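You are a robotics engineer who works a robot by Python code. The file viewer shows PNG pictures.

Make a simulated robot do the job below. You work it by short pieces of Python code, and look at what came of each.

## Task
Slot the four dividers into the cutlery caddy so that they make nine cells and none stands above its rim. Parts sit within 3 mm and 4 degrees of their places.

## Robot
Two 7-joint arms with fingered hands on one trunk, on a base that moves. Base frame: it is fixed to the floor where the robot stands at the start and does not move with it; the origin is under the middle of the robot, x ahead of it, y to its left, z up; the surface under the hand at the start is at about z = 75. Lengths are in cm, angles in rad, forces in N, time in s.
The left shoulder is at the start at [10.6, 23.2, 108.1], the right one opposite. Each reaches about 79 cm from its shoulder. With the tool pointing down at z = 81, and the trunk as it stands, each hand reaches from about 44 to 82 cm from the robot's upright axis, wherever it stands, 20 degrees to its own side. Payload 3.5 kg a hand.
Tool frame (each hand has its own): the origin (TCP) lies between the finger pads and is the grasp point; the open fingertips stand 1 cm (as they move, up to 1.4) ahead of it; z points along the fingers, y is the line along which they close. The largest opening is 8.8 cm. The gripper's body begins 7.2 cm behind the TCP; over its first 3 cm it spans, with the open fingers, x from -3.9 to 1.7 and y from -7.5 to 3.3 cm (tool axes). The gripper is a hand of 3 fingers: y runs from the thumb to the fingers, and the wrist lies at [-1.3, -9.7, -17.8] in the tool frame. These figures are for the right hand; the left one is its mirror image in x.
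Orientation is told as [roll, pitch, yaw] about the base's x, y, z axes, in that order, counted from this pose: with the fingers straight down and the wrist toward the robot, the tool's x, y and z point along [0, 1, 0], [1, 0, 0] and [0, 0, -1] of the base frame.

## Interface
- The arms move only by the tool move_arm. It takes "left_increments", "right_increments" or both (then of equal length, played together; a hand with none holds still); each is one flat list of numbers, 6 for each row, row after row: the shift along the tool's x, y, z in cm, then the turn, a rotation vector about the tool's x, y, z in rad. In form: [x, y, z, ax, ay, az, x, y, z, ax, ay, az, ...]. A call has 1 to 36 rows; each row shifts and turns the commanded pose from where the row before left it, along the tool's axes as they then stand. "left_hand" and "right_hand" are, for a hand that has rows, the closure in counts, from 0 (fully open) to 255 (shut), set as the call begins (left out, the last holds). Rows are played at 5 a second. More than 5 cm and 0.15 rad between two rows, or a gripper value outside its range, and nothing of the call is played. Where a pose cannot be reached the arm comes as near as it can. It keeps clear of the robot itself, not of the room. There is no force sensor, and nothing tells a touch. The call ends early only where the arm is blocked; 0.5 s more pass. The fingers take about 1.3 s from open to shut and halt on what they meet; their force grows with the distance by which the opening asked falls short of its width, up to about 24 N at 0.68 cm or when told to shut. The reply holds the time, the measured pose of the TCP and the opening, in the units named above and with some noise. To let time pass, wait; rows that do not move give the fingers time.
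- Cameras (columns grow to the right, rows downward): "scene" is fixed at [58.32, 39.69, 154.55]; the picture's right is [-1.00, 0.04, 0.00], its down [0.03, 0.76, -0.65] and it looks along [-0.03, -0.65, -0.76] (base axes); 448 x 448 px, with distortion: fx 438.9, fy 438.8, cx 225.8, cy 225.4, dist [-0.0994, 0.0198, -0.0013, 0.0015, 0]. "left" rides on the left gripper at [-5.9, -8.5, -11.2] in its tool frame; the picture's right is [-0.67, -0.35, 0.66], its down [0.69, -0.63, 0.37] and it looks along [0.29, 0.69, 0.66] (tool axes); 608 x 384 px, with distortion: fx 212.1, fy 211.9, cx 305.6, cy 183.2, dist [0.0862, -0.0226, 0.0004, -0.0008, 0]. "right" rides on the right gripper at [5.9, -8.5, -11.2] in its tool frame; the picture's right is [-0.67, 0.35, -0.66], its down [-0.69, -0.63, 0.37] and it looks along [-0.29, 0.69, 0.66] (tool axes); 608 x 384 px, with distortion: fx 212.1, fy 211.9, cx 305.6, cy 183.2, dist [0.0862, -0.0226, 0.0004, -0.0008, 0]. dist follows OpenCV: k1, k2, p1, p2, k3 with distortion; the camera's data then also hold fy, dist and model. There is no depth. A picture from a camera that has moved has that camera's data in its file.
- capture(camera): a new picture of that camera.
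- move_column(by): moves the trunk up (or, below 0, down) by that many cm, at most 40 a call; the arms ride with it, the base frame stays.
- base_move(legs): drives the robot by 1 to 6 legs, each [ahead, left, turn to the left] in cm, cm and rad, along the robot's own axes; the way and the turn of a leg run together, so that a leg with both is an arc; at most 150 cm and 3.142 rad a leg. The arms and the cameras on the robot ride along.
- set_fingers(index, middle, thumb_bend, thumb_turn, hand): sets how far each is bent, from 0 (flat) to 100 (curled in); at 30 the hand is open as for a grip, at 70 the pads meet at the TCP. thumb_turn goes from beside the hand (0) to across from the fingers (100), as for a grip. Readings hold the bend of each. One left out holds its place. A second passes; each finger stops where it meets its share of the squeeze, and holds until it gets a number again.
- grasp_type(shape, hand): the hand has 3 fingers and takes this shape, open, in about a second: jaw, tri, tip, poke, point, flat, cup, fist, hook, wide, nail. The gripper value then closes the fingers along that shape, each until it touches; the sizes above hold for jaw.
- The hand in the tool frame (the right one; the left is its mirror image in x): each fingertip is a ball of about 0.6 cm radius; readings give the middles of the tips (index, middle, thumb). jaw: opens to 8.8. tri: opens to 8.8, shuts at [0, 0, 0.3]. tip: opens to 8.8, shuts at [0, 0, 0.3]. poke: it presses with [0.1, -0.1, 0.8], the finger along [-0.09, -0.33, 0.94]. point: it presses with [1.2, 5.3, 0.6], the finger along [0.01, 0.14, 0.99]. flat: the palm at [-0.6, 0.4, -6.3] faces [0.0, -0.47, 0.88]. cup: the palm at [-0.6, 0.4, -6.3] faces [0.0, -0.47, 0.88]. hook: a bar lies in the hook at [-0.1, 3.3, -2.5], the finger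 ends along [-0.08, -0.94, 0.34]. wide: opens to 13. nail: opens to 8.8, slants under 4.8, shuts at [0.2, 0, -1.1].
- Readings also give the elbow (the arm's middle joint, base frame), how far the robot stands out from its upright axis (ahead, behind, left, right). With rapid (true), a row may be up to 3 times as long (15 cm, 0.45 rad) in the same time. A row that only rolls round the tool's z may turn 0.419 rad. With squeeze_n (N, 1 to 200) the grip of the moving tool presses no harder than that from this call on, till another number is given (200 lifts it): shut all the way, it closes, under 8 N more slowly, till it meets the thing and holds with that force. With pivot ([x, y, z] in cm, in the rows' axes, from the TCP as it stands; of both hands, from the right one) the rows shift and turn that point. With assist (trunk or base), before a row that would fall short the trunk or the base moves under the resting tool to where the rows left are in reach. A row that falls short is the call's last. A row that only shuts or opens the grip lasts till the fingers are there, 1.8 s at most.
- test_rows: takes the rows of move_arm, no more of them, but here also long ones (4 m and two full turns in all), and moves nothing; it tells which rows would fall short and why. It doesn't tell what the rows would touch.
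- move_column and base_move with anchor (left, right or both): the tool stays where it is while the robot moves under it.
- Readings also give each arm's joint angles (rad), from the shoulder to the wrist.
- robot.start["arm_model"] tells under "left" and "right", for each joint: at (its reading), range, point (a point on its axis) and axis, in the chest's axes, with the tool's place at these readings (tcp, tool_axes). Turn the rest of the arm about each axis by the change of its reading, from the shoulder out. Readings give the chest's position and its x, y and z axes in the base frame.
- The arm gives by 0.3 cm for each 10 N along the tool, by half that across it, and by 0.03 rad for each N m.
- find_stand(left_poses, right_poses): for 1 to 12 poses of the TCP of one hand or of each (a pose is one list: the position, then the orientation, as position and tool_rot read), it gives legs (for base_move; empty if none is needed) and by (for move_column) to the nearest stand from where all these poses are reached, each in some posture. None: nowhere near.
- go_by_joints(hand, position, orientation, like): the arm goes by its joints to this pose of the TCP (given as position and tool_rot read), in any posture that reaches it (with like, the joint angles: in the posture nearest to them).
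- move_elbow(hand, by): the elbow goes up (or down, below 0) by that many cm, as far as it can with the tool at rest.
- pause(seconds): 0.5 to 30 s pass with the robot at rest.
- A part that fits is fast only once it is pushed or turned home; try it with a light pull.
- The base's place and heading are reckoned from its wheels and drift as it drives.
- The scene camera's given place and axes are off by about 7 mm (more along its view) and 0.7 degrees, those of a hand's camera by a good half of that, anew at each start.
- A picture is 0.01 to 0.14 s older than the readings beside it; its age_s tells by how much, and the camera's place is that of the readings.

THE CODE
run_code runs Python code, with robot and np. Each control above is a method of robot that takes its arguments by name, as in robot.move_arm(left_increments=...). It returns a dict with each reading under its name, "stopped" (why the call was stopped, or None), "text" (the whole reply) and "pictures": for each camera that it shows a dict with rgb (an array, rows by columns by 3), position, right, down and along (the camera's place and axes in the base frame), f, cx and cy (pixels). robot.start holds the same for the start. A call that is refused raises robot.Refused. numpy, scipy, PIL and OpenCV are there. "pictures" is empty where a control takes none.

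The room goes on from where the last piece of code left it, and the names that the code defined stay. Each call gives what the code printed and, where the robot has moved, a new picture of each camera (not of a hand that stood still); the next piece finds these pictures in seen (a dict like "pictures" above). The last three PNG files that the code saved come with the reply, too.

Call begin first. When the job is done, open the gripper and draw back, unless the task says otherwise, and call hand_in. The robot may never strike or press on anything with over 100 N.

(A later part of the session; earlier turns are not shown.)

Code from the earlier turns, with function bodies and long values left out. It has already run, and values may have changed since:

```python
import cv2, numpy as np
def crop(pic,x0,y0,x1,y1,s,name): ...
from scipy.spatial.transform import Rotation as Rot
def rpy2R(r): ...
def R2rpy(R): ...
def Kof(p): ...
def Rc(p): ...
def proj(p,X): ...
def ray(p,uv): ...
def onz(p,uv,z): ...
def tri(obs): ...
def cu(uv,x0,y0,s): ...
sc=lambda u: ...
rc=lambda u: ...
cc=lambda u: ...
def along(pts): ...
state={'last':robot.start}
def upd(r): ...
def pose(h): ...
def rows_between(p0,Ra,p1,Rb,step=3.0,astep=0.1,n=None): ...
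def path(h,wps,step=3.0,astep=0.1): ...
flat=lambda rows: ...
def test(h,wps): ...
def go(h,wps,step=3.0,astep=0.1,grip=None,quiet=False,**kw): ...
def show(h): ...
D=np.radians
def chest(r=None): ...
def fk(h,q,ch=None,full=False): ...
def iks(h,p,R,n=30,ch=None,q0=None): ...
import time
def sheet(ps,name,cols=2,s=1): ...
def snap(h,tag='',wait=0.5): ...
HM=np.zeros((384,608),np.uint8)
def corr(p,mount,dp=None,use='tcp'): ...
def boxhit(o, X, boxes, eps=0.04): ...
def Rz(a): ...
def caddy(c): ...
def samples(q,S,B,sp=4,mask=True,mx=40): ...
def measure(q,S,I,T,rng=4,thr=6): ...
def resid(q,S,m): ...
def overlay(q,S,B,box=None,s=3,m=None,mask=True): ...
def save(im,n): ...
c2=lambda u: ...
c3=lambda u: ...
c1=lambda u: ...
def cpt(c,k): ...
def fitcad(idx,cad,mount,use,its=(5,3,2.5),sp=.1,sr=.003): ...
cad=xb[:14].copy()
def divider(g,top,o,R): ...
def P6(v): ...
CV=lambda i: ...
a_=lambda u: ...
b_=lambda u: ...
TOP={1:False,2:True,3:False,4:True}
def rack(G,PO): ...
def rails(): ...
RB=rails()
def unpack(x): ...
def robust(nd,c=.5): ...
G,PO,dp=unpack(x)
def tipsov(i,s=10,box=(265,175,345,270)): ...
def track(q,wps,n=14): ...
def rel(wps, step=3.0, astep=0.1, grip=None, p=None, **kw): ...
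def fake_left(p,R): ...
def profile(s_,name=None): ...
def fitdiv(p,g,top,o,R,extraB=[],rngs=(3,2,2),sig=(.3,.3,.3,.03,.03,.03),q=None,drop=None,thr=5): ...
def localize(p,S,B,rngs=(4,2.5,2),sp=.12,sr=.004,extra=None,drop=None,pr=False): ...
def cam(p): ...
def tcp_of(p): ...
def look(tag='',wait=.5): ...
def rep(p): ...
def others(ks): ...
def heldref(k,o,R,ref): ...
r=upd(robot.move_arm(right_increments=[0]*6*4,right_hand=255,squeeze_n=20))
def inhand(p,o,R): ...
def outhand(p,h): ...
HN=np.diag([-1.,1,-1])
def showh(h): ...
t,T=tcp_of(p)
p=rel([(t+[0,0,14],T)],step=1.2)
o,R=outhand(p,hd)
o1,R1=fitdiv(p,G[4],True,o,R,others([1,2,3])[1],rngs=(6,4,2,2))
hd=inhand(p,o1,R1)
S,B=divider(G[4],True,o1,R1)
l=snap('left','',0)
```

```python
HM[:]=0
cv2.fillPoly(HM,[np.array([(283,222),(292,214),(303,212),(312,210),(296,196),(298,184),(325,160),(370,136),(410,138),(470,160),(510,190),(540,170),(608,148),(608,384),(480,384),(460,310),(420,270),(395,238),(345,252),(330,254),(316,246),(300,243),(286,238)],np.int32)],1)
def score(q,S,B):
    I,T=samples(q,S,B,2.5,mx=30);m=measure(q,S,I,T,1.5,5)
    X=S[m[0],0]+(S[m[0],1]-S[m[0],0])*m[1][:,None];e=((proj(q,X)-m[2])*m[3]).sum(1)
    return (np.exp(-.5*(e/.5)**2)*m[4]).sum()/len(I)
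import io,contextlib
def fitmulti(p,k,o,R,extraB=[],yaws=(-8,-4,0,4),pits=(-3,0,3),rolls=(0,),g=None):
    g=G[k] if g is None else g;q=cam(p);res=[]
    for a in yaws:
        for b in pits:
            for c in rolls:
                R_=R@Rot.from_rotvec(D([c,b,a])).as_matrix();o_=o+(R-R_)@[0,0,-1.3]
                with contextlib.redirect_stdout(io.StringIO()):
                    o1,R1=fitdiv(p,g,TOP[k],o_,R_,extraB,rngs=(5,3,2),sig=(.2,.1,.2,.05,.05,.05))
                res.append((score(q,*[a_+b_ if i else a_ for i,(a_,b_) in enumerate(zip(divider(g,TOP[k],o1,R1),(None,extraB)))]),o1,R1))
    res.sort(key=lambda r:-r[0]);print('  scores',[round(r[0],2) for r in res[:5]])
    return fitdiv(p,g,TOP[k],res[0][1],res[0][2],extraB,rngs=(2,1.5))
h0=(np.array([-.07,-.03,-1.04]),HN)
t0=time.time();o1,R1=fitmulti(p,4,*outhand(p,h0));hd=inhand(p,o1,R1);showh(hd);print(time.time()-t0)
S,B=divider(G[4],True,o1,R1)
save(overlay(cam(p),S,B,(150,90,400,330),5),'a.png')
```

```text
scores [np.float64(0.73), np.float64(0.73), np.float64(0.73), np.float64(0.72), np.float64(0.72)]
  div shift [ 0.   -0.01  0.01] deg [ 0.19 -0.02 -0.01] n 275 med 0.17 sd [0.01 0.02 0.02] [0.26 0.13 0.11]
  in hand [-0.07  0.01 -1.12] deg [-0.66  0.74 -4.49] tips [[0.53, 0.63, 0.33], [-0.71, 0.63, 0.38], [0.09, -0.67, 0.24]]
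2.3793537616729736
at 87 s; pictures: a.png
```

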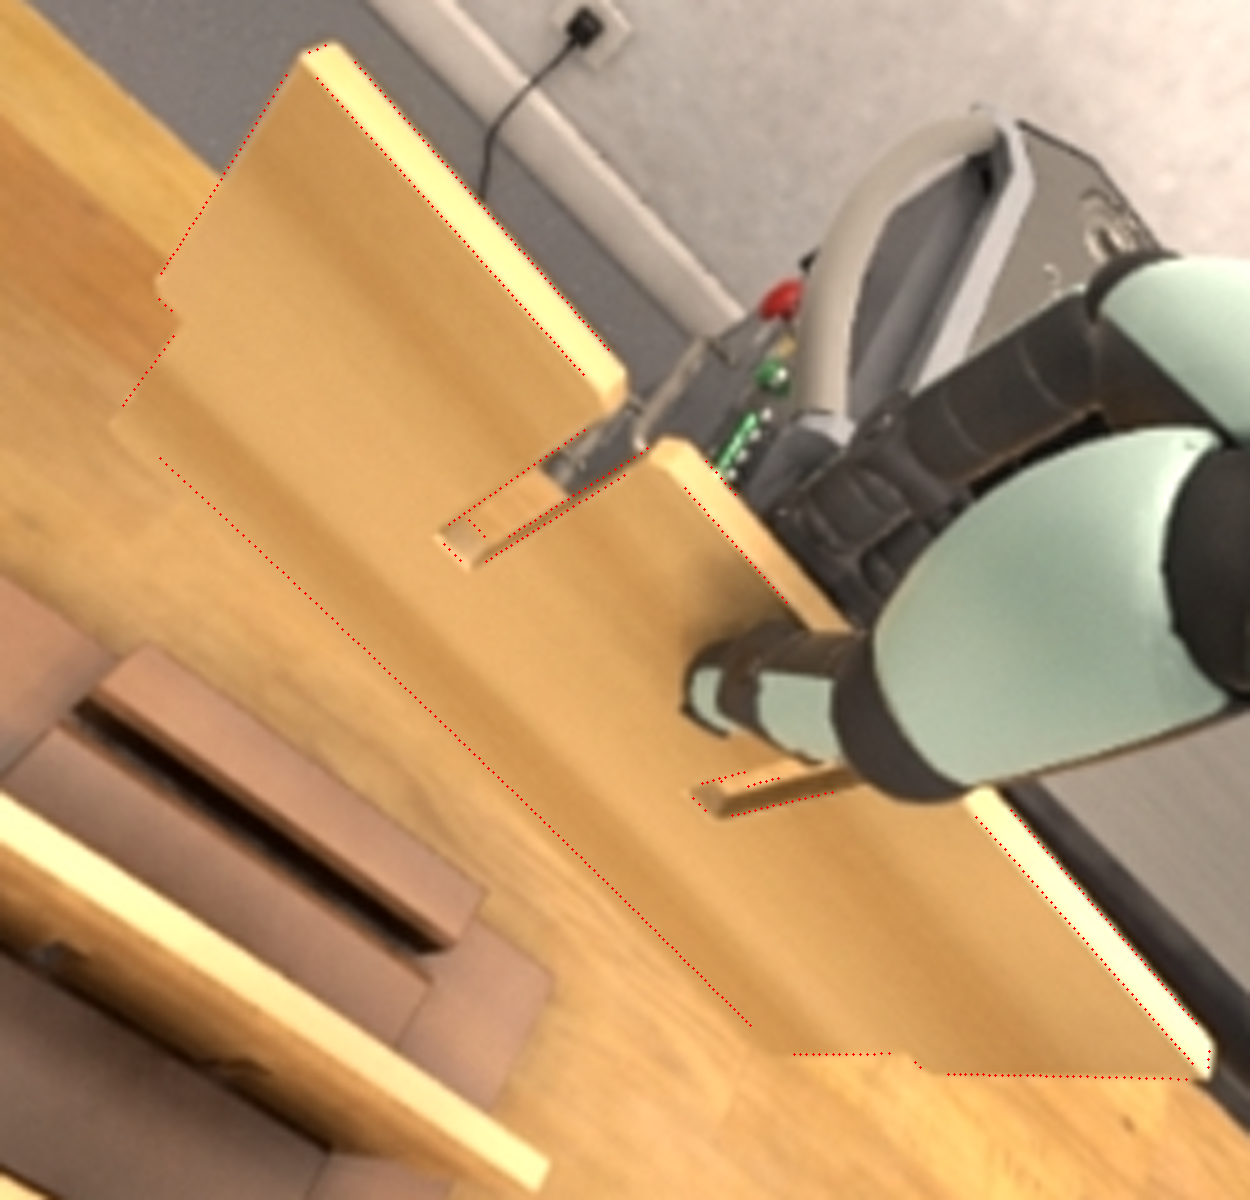

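```python
def slot(k,which,z):
    x,y,zt,yaw=cad[:4];Rc_=Rz(yaw)
    if TOP[k]:
        o=np.array([x,y,zt+z])+Rc_@[0,(-2.4,2.4)[which],0];R=Rc_ if k==4 else Rc_@Rz(np.pi)
    else:
        o=np.array([x,y,zt+z])+Rc_@[(-3.8,2.2)[which],0,0];R=Rc_@Rz(-np.pi/2)
    return o,R
def hand_for(o,R,h):
    T=R@h[1].T;return o-T@h[0],T
for k in G:G[k][3]=9.65
tA,TA=hand_for(*slot(4,0,14),hd);print(tA,np.degrees(R2rpy(TA)))
tB,TB=hand_for(*slot(4,0,-.3),hd)
test('right',[((62,-12,100),TA),(tA,TA),(tB,TB)])
state['ref']=None
p=rel([((62,-12,100),TA),(tA,TA)],step=2)
SC,BC=caddy(cad)
def seeboth(p,k,hd,ref,multi=False,rngs=(3,2,1.5)):
    o,R=outhand(p,hd);localize(p,ref[0],ref[1]+divider(G[k],TOP[k],o,R)[1],pr=True)
    o,R=outhand(p,hd)
    if multi:o,R=fitmulti(p,k,o,R,ref[1],yaws=(-4,-2,0,2,4))
    else:o,R=fitdiv(p,G[k],TOP[k],o,R,ref[1],rngs=rngs)
    hd=inhand(p,o,R);showh(hd);return o,R,hd
def draw(p,k,o,R,ref,box=(0,80,420,384),s=3,name='a.png'):
    S,B=divider(G[k],TOP[k],o,R);save(overlay(cam(p),np.concatenate([S,ref[0]]),B+ref[1],box,s),name)
o,R,hd=seeboth(p,4,hd,(SC,BC),True)
draw(p,4,o,R,(SC,BC))
```

```text
[ 54.5  -34.87  98.91] [-0.77 -0.63 74.46]
every row is in reach
right fingertips at the last pose, as now bent (base frame): [[54.1, -34.0, 83.9], [55.3, -34.4, 83.8], [54.1, -35.4, 84.0]]
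tcp [ 54.31 -35.    98.65] [-0.79 -0.87 74.27] err [-0.2  -0.12 -0.25] [ 0.22 -0.08 -0.19] gap 0.02 q [ 0.56  1.41  0.23  1.52  2.78 -2.21 -0.22] 
  loc [ 0.01 -0.06  0.04] [0.06 0.   0.06] 180 0.21
  scores [np.float64(0.78), np.float64(0.78), np.float64(0.78), np.float64(0.78), np.float64(0.78)]
  div shift [ 0.    0.01 -0.01] deg [-0.04 -0.01 -0.02] n 303 med 0.15 sd [0.01 0.02 0.02] [0.16 0.12 0.11]
  in hand [-0.11  0.11 -1.03] deg [-3.87  0.51 -3.33] tips [[0.57, 0.61, 0.28], [-1.25, 0.46, 0.43], [-0.05, -0.68, 0.32]]
at 93 s; pictures: scene, right, a.png
```

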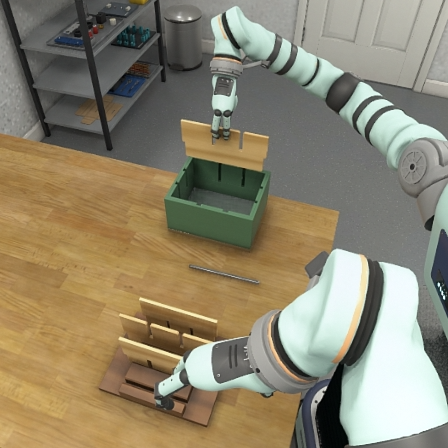

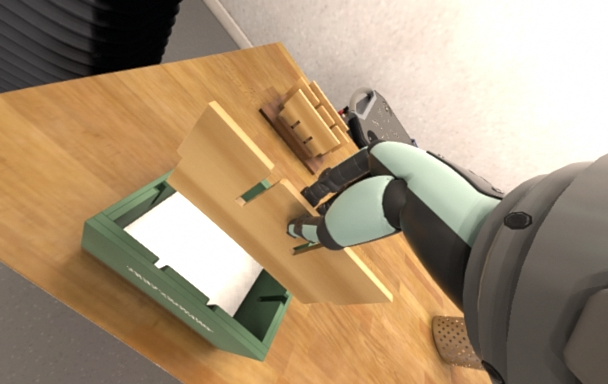

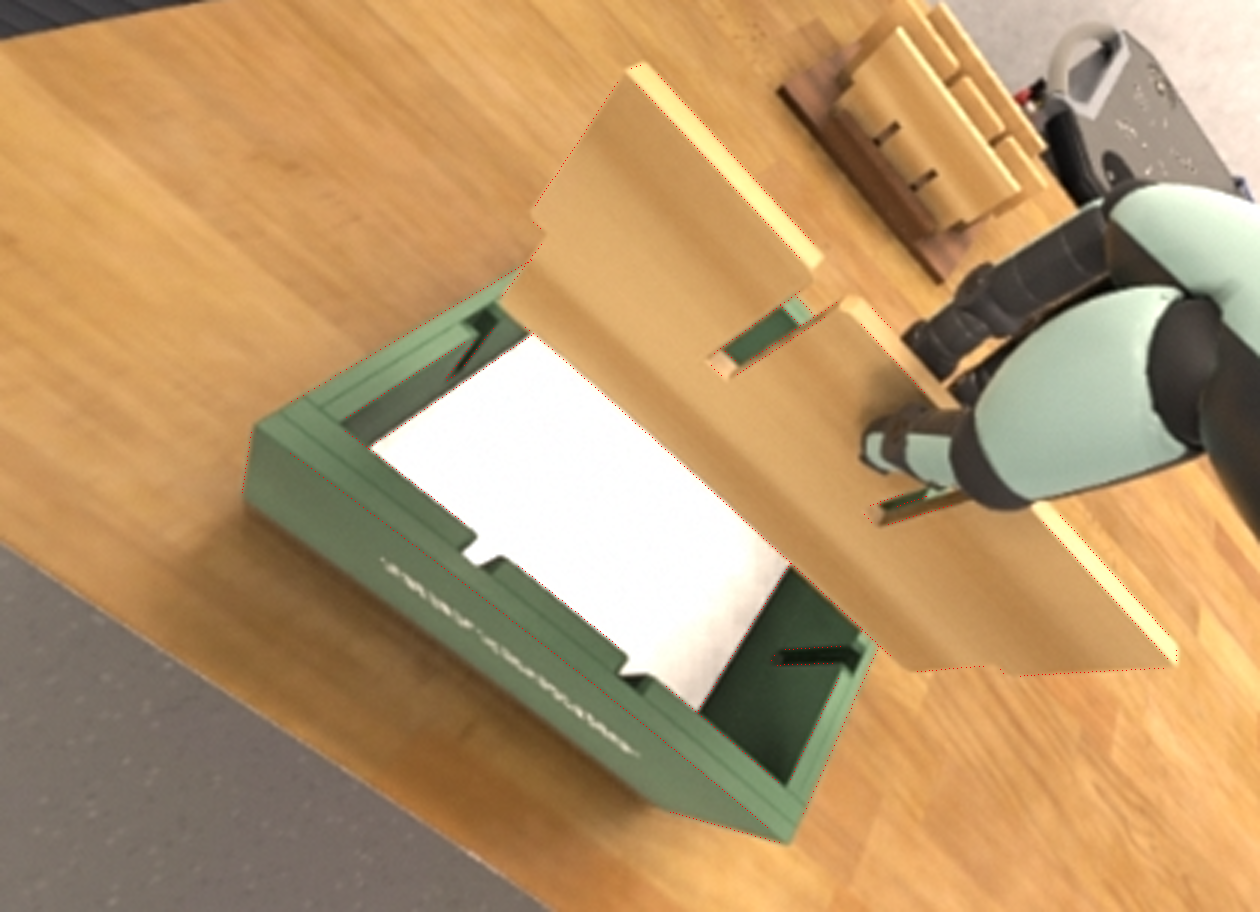

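```python
for i in range(3):
    p=look(wait=2);o,R,hd=seeboth(p,4,hd,(SC,BC));print(state['last']['right_bend'],state['last']['right_finger_gap'])
sv=snap('scene','',0)
crop(p,150,90,400,330,5,'a.png');crop(sv,155,100,285,260,7,'b.png')
```

```text
loc [ 0.02 -0.04  0.03] [ 0.09 -0.01  0.03] 178 0.22
  div shift [-0.01 -0.01  0.  ] deg [-0.06  0.78  2.39] n 299 med 0.2 sd [0.01 0.03 0.03] [0.18 0.13 0.13]
  in hand [-0.11  0.1  -1.04] deg [-3.9   1.37 -0.97] tips [[0.57, 0.61, 0.28], [-1.0, 0.53, 0.47], [-0.05, -0.68, 0.32]]
[70.0, 69.0, 70.0, 100.0] 0.02
  loc [ 0.02 -0.04  0.03] [ 0.08 -0.    0.04] 179 0.22
  div shift [-0.   -0.01  0.01] deg [-0.    0.03  0.03] n 299 med 0.18 sd [0.01 0.03 0.03] [0.18 0.12 0.11]
  in hand [-0.1   0.09 -1.05] deg [-3.9   1.41 -0.94] tips [[0.57, 0.61, 0.28], [-1.0, 0.53, 0.47], [-0.05, -0.68, 0.32]]
[70.0, 69.0, 70.0, 100.0] 0.02
  loc [ 0.03 -0.04  0.03] [0.08 0.01 0.04] 173 0.22
  div shift [ 0.01 -0.18  0.23] deg [ 0.9  -0.55 -1.3 ] n 154 med 0.41 sd [0.04 0.04 0.05] [0.38 0.43 0.38]
  in hand [-0.11 -0.07 -1.28] deg [-3.02  0.81 -2.23] tips [[0.63, 0.26, 0.23], [-0.95, 0.41, 0.27], [-0.23, -0.8, 0.31]]
[71.0, 70.0, 69.0, 100.0] 0.02
at 99 s; pictures: scene, a.png, b.png
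```

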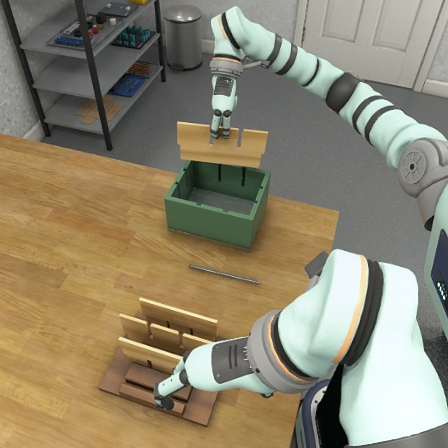

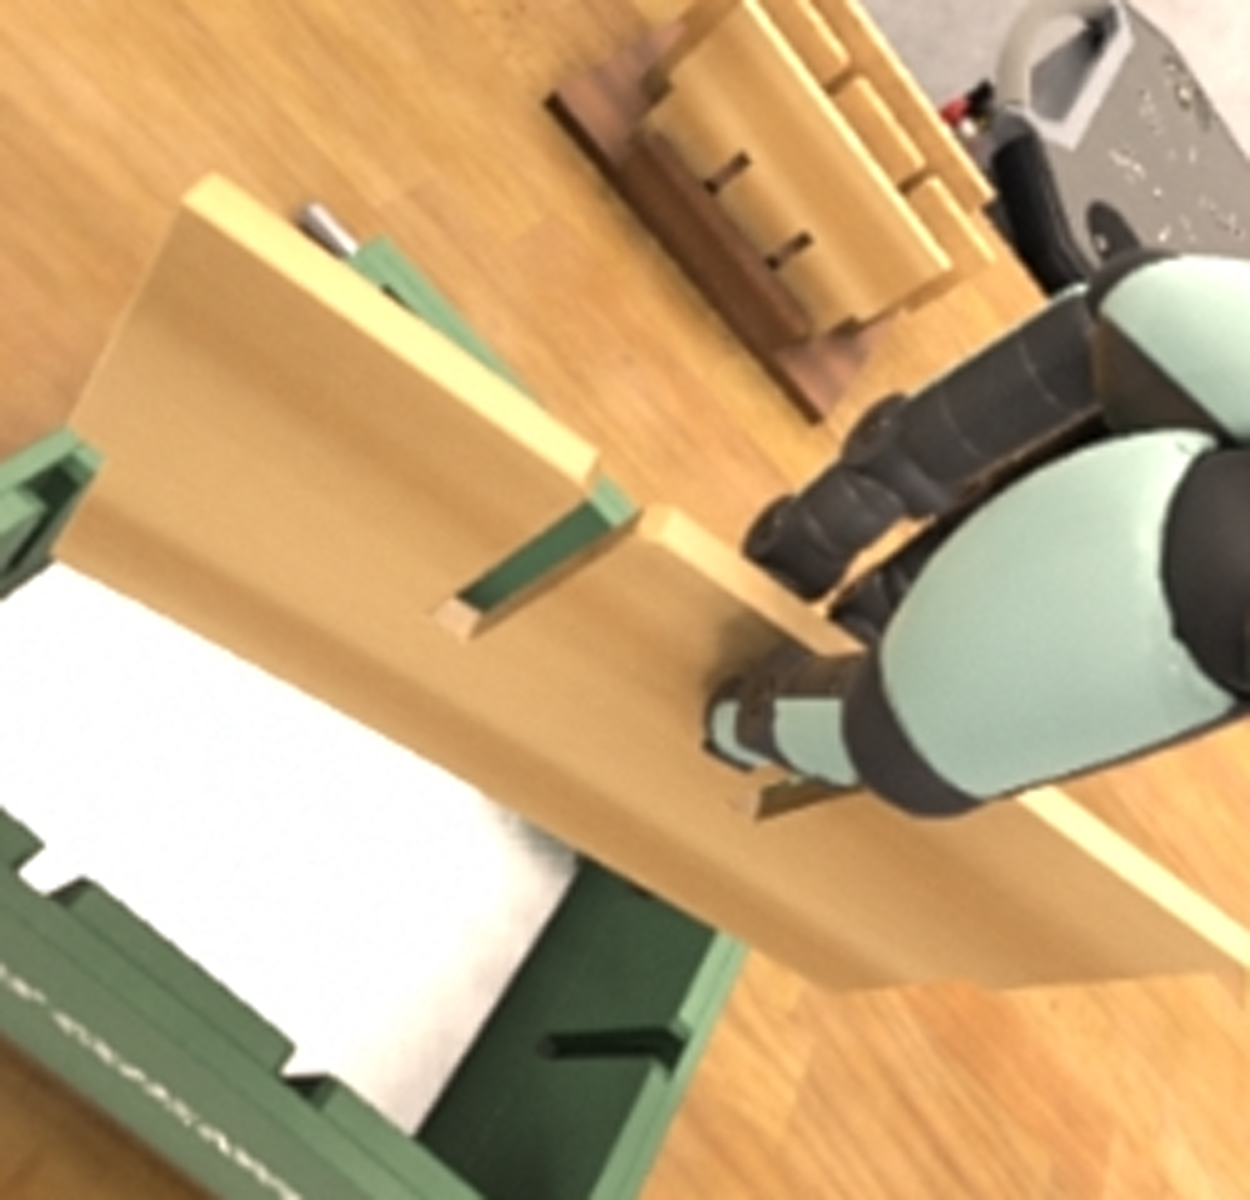

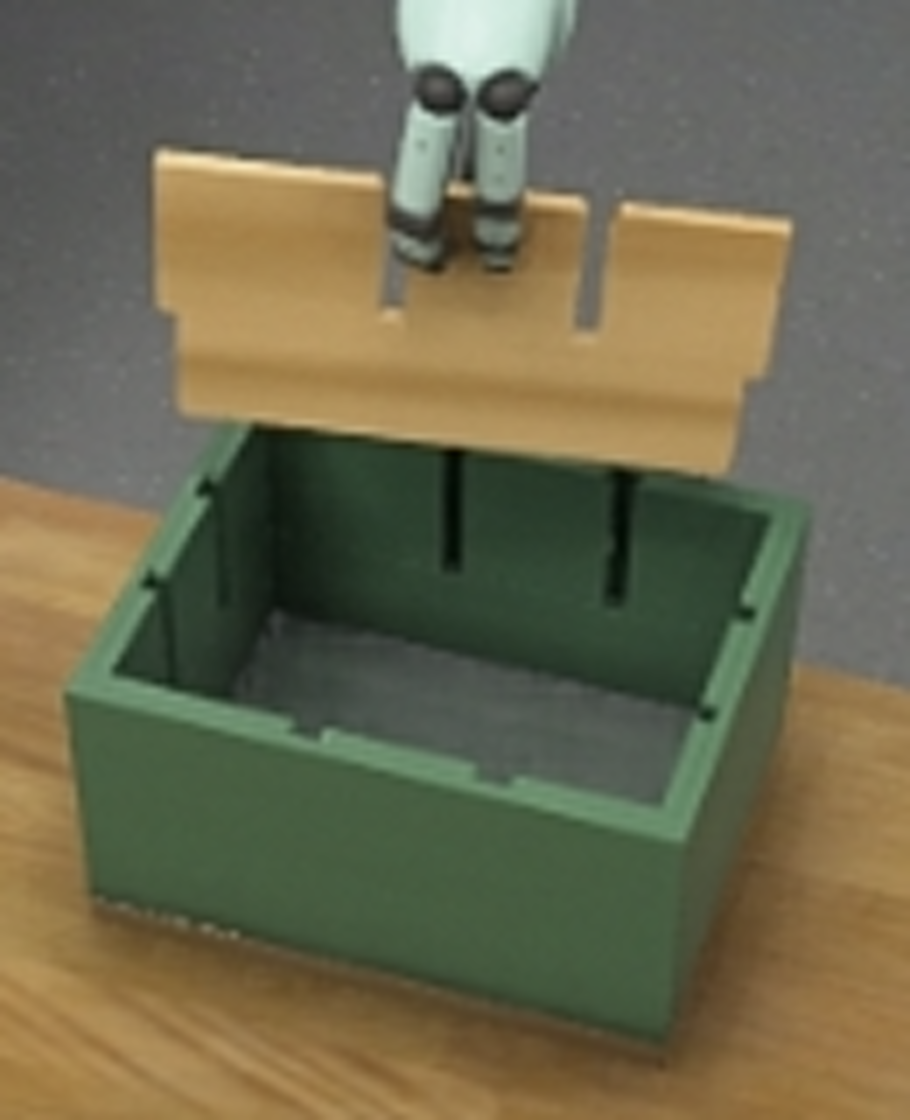

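```python
def quiet(f,*a,**k):
    with contextlib.redirect_stdout(io.StringIO()): return f(*a,**k)
def track_div(p,k,hd,ref):
    o,R=outhand(p,hd);o,R=quiet(fitdiv,p,G[k],TOP[k],o,R,ref[1],rngs=(3,2,1.5));S,B=divider(G[k],TOP[k],o,R);sc_=score(cam(p),S,B+ref[1])
    if sc_<0.66:
        o,R=quiet(fitmulti,p,k,*outhand(p,(h0[0],HN)),ref[1],yaws=(-12,-9,-6,-3,0,3,6,9,12),pits=(-3,0,3),rolls=(-3,));S,B=divider(G[k],TOP[k],o,R);sc_=score(cam(p),S,B+ref[1])
    hd=inhand(p,o,R)
    print('  t',state['last']['time_s'],'score %.2f'%sc_,'in hand',hd[0],np.degrees(Rot.from_matrix(HN.T@hd[1]).as_rotvec()),'tips',p['tips'].tolist())
    return o,R,hd
o,R,hd=track_div(p,4,hd,(SC,BC))
r=upd(robot.move_arm(right_increments=[0]*6,right_hand=255,squeeze_n=7))
ps=[look(wait=1) for i in range(6)]
for p in ps:o,R,hd=track_div(p,4,hd,(SC,BC))
draw(p,4,o,R,(SC,BC))
```

```text
t 99.5 score 0.64 in hand [ 0.14 -0.3  -1.18] [-0.57 -3.27  6.99] tips [[0.63, 0.26, 0.23], [-0.95, 0.41, 0.27], [-0.23, -0.8, 0.31]]
  t 106.9 score 0.77 in hand [-0.07 -0.01 -0.98] [-2.18 -1.08 -8.56] tips [[0.46, 0.7, 0.39], [-0.94, 0.44, 0.33], [0.2, -0.88, 0.38]]
  t 106.9 score 0.78 in hand [-0.2   0.03 -0.97] [-2.92  1.39 -4.23] tips [[0.48, 0.59, 0.35], [-0.86, 0.62, 0.35], [-0.06, -0.82, 0.25]]
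  t 106.9 score 0.78 in hand [-0.2   0.01 -0.99] [-2.9   1.58 -4.07] tips [[0.48, 0.59, 0.35], [-0.86, 0.62, 0.35], [-0.06, -0.82, 0.25]]
  t 106.9 score 0.79 in hand [-0.2   0.02 -0.98] [-3.    1.58 -4.09] tips [[0.48, 0.59, 0.35], [-0.86, 0.62, 0.35], [-0.06, -0.82, 0.25]]
  t 106.9 score 0.79 in hand [-0.2   0.02 -0.99] [-3.01  1.59 -4.09] tips [[0.48, 0.59, 0.35], [-0.86, 0.62, 0.35], [-0.06, -0.82, 0.25]]
  t 106.9 score 0.78 in hand [-0.2   0.01 -0.99] [-2.99  1.6  -4.08] tips [[0.48, 0.59, 0.35], [-0.86, 0.62, 0.35], [-0.06, -0.82, 0.25]]
at 107 s; pictures: scene, a.png
```

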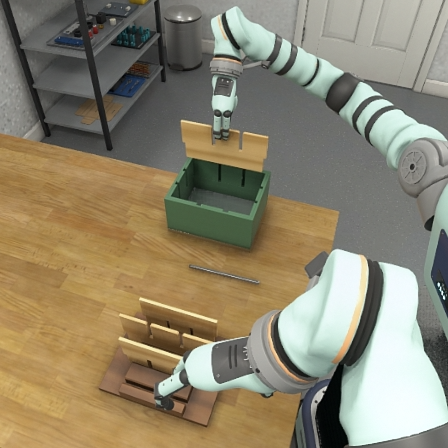

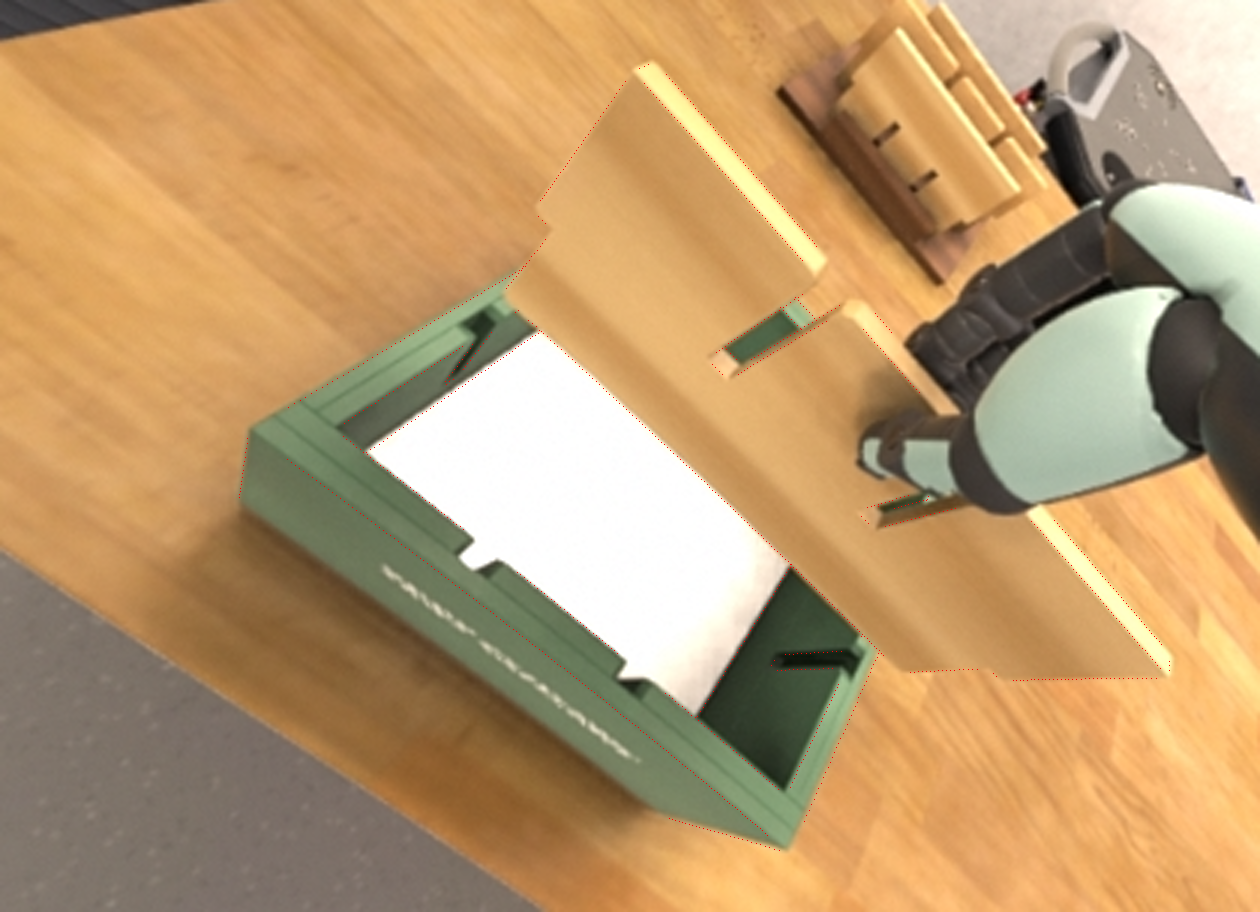

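```python
def see(k,ref,wait=.5):
    global hd
    p=snap('right','',wait);state['view']=p
    o,R=outhand(p,hd);localize(p,ref[0],ref[1]+divider(G[k],TOP[k],o,R)[1])
    o,R,hd=track_div(p,k,hd,ref);return p,o,R
def errs(k,which,o,R):
    so,sR=slot(k,which,0);g=G[k]
    P=lambda v:sR.T@(o+R@np.array(v)-so)
    print('  top',P([0,0,0]),'bot-',P([-g[1]/2,0,-g[3]])+[g[1]/2,0,0],'bot+',P([g[1]/2,0,-g[3]])-[g[1]/2,0,0],'ear-',P([-g[0]/2,0,-g[2]])+[g[0]/2,0,0],'ear+',P([g[0]/2,0,-g[2]])-[g[0]/2,0,0],'deg',np.degrees(Rot.from_matrix(sR.T@R).as_rotvec()))
def moveto(t1,T1,step=.5,astep=.03,**kw):
    a,A=tcp_of(state['view']);rows=rows_between(a,A,np.array(t1,float),T1,step,astep)
    for i in range(0,len(rows),36):
        r=upd(robot.move_arm(right_increments=flat(rows[i:i+36]),**kw))
        if r.get('stopped'):break
    return r
def servo(k,which,z,ref,step=.5,off=(0,0,0)):
    so,sR=slot(k,which,z);r=moveto(*hand_for(so+sR@np.array(off),sR,hd),step=step)
    p,o,R=see(k,ref);errs(k,which,o,R);return p,o,R
REF=(SC,BC)
r=upd(robot.move_elbow(hand='right',by=-6));show('right')
p,o,R=see(4,REF);errs(4,0,o,R)
for i in range(3):p,o,R=servo(4,0,10.8,REF)
show('right');draw(p,4,o,R,REF)
```

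```text
right t 107.9 [54.51, -34.85, 98.67] [-0.014, -0.018, 1.295] gap 0.02 q [0.654, 1.234, 0.363, 1.532, 2.85, -2.553, 0.093] elb [29.68, -41.81, 99.01]
  t 108.4 score 0.80 in hand [-0.23  0.08 -1.  ] [-3.88  2.27 -1.74] tips [[0.56, 0.75, 0.21], [-0.86, 0.62, 0.35], [-0.06, -0.82, 0.25]]
  top [ 0.02 -0.05 13.65] bot- [-0.17 -0.96  4.23] bot+ [-0.2  -0.19  3.8 ] ear- [-0.09 -0.77  8.25] ear+ [-0.11  0.05  7.8 ] deg [-3.07  1.31  2.54]
  t 110.5 score 0.81 in hand [-0.22  0.11 -0.99] [-4.44  2.54 -2.25] tips [[0.56, 0.75, 0.21], [-0.86, 0.62, 0.35], [-0.06, -0.82, 0.25]]
  top [ 0.   -0.04 10.78] bot- [-0.07 -0.1   1.2 ] bot+ [-0.07 -0.2   1.06] ear- [-0.04 -0.05  5.22] ear+ [-0.04 -0.15  5.08] deg [-0.65  0.43 -0.3 ]
  t 111.5 score 0.81 in hand [-0.23  0.12 -0.98] [-4.59  2.55 -2.26] tips [[0.56, 0.75, 0.21], [-0.86, 0.62, 0.35], [-0.06, -0.82, 0.25]]
  top [-0.03  0.03 10.78] bot- [-0.07  0.06  1.16] bot+ [-0.07 -0.03  1.1 ] ear- [-0.05  0.07  5.19] ear+ [-0.05 -0.03  5.11] deg [-0.11  0.23 -0.29]
  t 112.4 score 0.80 in hand [-0.2   0.08 -1.01] [-3.76  0.27 -4.1 ] tips [[0.56, 0.75, 0.21], [-1.04, 0.65, 0.38], [-0.06, -0.82, 0.25]]
  top [-0.03  0.01 10.78] bot- [0.38 0.43 0.78] bot+ [ 0.36 -0.1   1.5 ] ear- [0.22 0.38 4.77] ear+ [ 0.19 -0.19  5.54] deg [ 0.97 -2.35 -1.7 ]
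right t 112.4 [54.61, -34.64, 95.82] [-0.051, -0.08, 1.265] gap 0.05 q [0.532, 1.183, 0.431, 1.581, 2.702, -2.363, -0.086] elb [27.92, -41.76, 96.57]
at 112 s; pictures: scene, right, a.png
```

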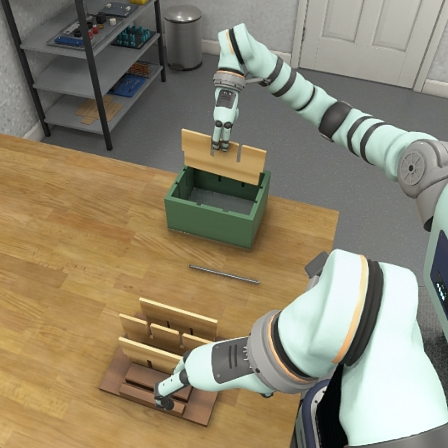

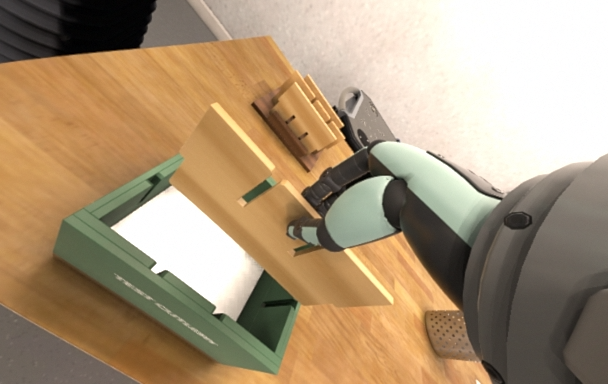

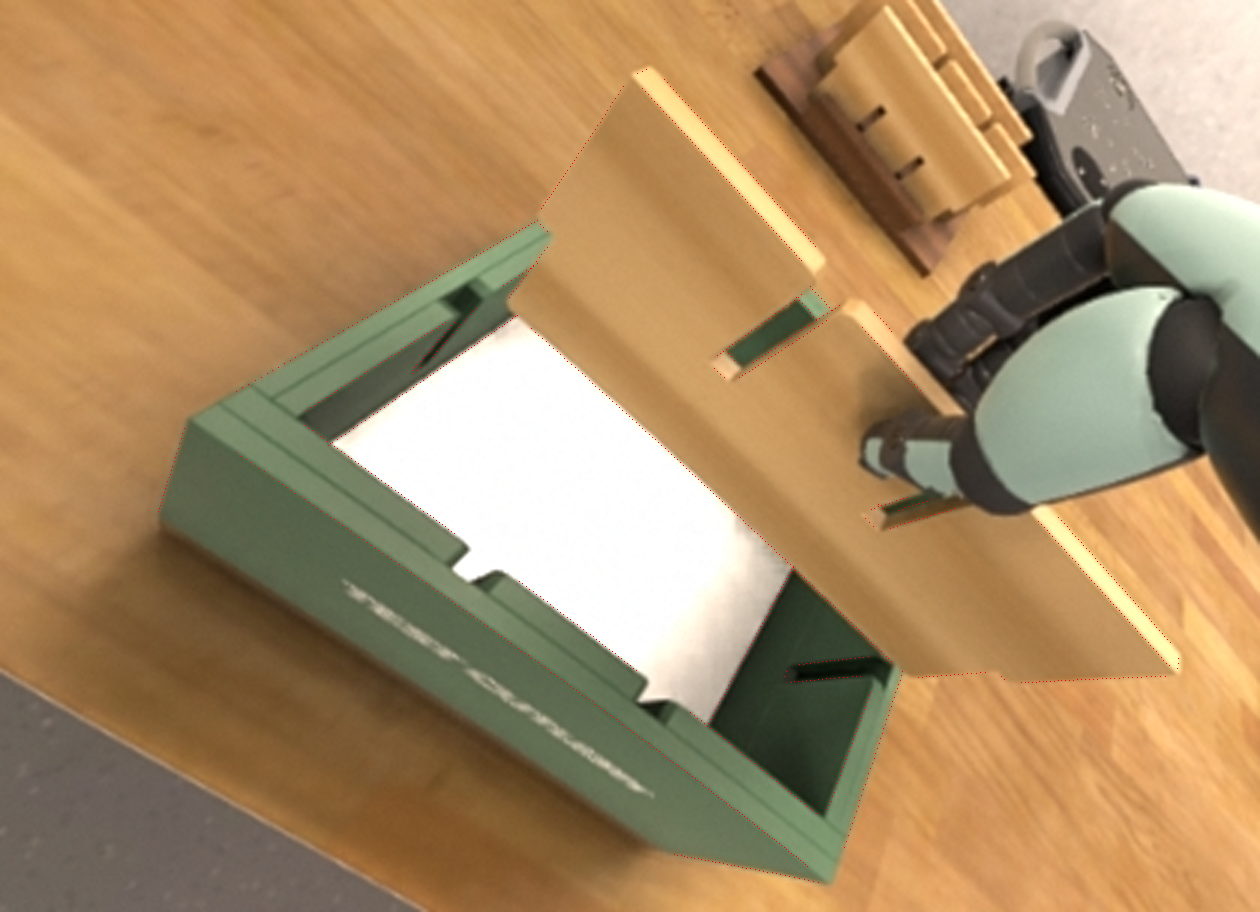

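```python
def errv(k,which,o,R):
    so,sR=slot(k,which,0);g=G[k];P=lambda v:sR.T@(o+R@np.array(v)-so)
    return dict(top=P([0,0,0]),bm=P([-g[1]/2,0,-g[3]])+[g[1]/2,0,0],bp=P([g[1]/2,0,-g[3]])-[g[1]/2,0,0],em=P([-g[0]/2,0,-g[2]])+[g[0]/2,0,0],ep=P([g[0]/2,0,-g[2]])-[g[0]/2,0,0])
for i in range(6):
    p,o,R=servo(4,0,10.3,REF);e=errv(4,0,o,R)
    if max(abs(e['bm'][0]),abs(e['bp'][0]))<.07 and max(abs(e['bm'][1]),abs(e['bp'][1]))<.15:
        p,o,R=servo(4,0,7.0,REF,step=.8);break
draw(p,4,o,R,REF)
```

```text
t 113.8 score 0.79 in hand [-0.24  0.12 -1.  ] [-5.11  1.94 -4.11] tips [[0.56, 0.75, 0.21], [-1.04, 0.65, 0.38], [-0.06, -0.82, 0.25]]
  top [ 0.05  0.02 10.33] bot- [-0.21 -0.19  0.92] bot+ [-0.21 -0.18  0.45] ear- [-0.1  -0.1   4.95] ear+ [-0.11 -0.1   4.45] deg [-1.22  1.53  0.04]
  t 115.0 score 0.79 in hand [-0.25  0.13 -0.99] [-5.31  2.05 -4.15] tips [[0.56, 0.75, 0.21], [-1.04, 0.65, 0.38], [-0.06, -0.82, 0.25]]
  top [ 0.04  0.03 10.31] bot- [ 0.01 -0.03  0.68] bot+ [ 0.01 -0.03  0.64] ear- [ 0.02 -0.    4.7 ] ear+ [ 0.02 -0.    4.65] deg [-0.36  0.14 -0.01]
  t 116.8 score 0.82 in hand [-0.26  0.08 -0.99] [-4.7   2.07 -3.55] tips [[0.56, 0.75, 0.21], [-0.91, 0.6, 0.39], [-0.06, -0.82, 0.25]]
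  top [-0.01 -0.03  6.99] bot- [ 0.01  0.03 -2.67] bot+ [ 0.01  0.21 -2.64] ear- [ 0.   -0.04  1.35] ear+ [0.   0.15 1.38] deg [ 0.89 -0.09  0.58]
at 117 s; pictures: scene, right, a.png
```

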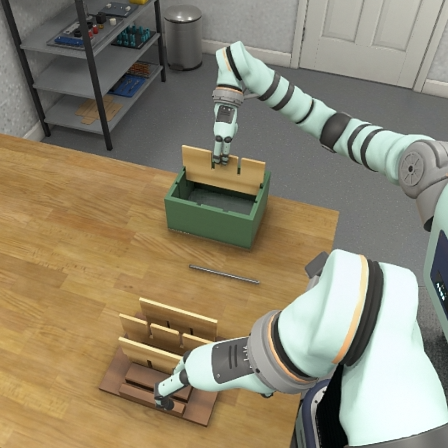

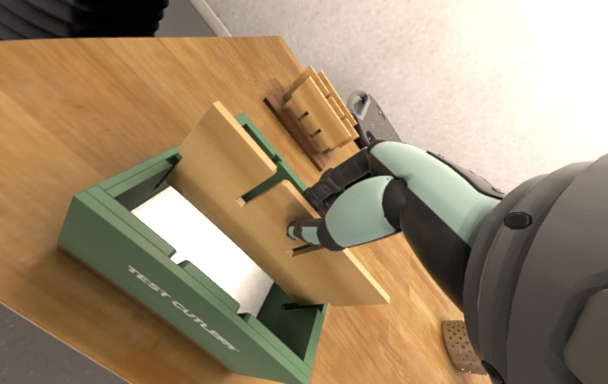

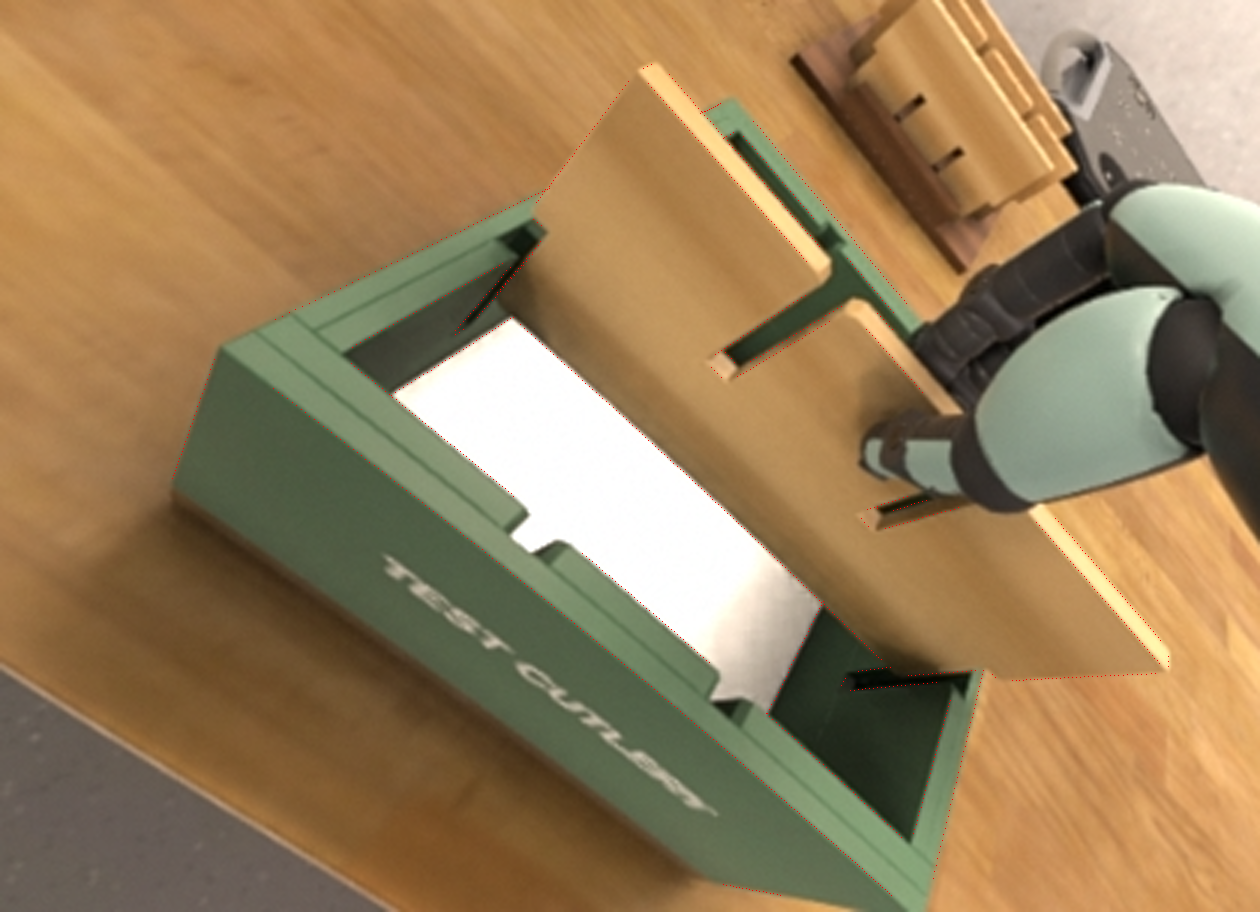

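```python
for i in range(6):
    p,o,R=servo(4,0,6.2,REF);e=errv(4,0,o,R)
    if max(abs(e['em'][0]),abs(e['ep'][0]))<.06 and max(abs(e['em'][1]),abs(e['ep'][1]))<.1:
        p,o,R=servo(4,0,4.7,REF,step=.5);break
draw(p,4,o,R,REF);print(p['dp'])
```

```text
t 118.0 score 0.82 in hand [-0.26  0.07 -1.  ] [-4.46  2.11 -3.51] tips [[0.56, 0.75, 0.21], [-1.06, 0.59, 0.41], [-0.06, -0.82, 0.25]]
  top [ 0.05 -0.03  6.22] bot- [-0.   -0.01 -3.38] bot+ [-0.01  0.02 -3.49] ear- [ 0.02 -0.03  0.64] ear+ [0.02 0.01 0.53] deg [0.17 0.35 0.12]
  t 119.8 score 0.80 in hand [-0.28  0.03 -1.05] [-4.35  1.68 -3.48] tips [[0.44, 0.59, 0.31], [-1.06, 0.59, 0.41], [-0.08, -0.84, 0.34]]
  top [-0.03 -0.06  4.69] bot- [ 0.08 -0.08 -5.05] bot+ [ 0.07 -0.05 -4.86] ear- [ 0.03 -0.08 -1.04] ear+ [ 0.03 -0.05 -0.83] deg [ 0.03 -0.63  0.1 ]
[ 0.05 -0.    0.09  0.    0.    0.  ]
at 120 s; pictures: scene, right, a.png
```

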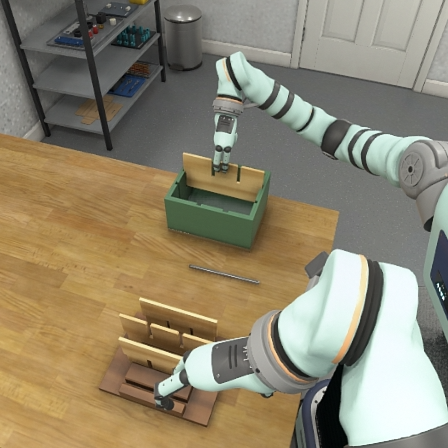

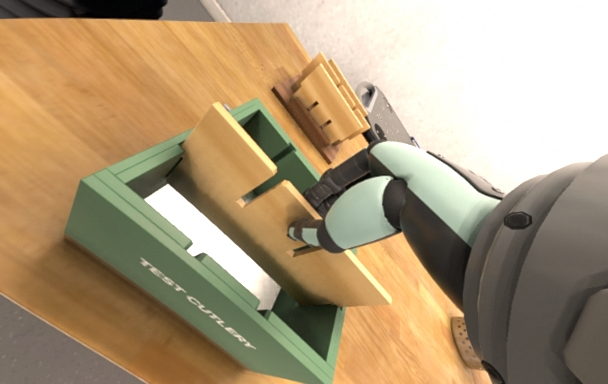

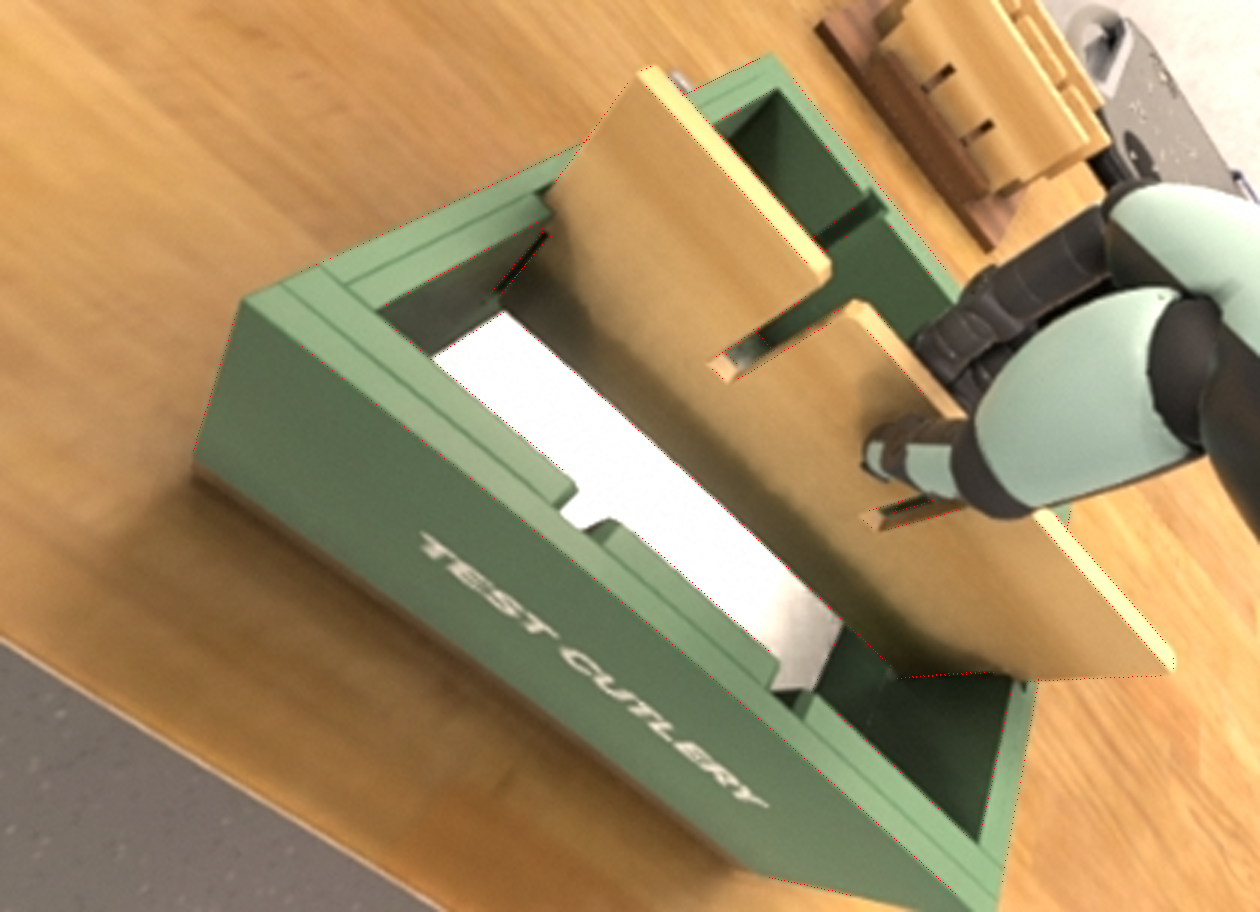

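```python
def sink(k,which,zs,ref):
    global p,o,R
    for z in zs:
        so,sR=slot(k,which,z);t,T=tcp_of(state['view']);h_=hd[0].copy()
        moveto(so-T@hd[0],T,step=.5)
        p,o,R=see(k,ref);errs(k,which,o,R);print('   dp',p['dp'][:3])
        if abs(hd[0][2]-h_[2])>.2 or np.linalg.norm(p['dp'][:3])>.35: print('slip or shift');break
sink(4,0,[3.2,1.6,.4,-.12],REF)
draw(p,4,o,R,REF)
```

```text
t 121.2 score 0.83 in hand [-0.2   0.07 -1.05] [-4.21 -0.43 -3.68] tips [[0.44, 0.59, 0.31], [-0.96, 0.53, 0.32], [-0.07, -0.8, 0.21]]
  top [-0.2   0.04  3.33] bot- [ 0.27  0.11 -6.73] bot+ [ 0.25  0.04 -5.88] ear- [ 0.08  0.09 -2.75] ear+ [ 0.06  0.03 -1.84] deg [ 0.19 -2.76 -0.19]
   dp [ 0.03 -0.03  0.08]
  t 123.0 score 0.27 in hand [ 0.01  0.01 -1.12] [ 0.7   0.84 -3.13] tips [[0.49, 0.61, 0.36], [-0.87, 0.6, 0.37], [-0.07, -0.8, 0.21]]
  top [-0.13 -0.02  1.86] bot- [ 0.11  0.76 -7.97] bot+ [ 0.1   0.9  -7.52] ear- [ 0.01  0.4  -3.98] ear+ [ 0.    0.55 -3.51] deg [ 5.07 -1.43  0.49]
   dp [-0.13  0.05  0.03]
  t 124.3 score 0.18 in hand [ 0.1   0.19 -0.83] [ 0.17 -3.43 -4.35] tips [[0.5, 0.57, 0.27], [-0.87, 0.51, 0.33], [-0.11, -0.79, 0.32]]
  top [-0.11  0.2   0.19] bot- [  0.89   1.16 -10.25] bot+ [ 0.8   0.81 -8.51] ear- [ 0.49  0.85 -6.32] ear+ [ 0.4   0.47 -4.47] deg [ 4.71 -5.68 -0.92]
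   dp [-0.01 -0.03  0.01]
slip or shift
at 124 s; pictures: scene, right, a.png
```

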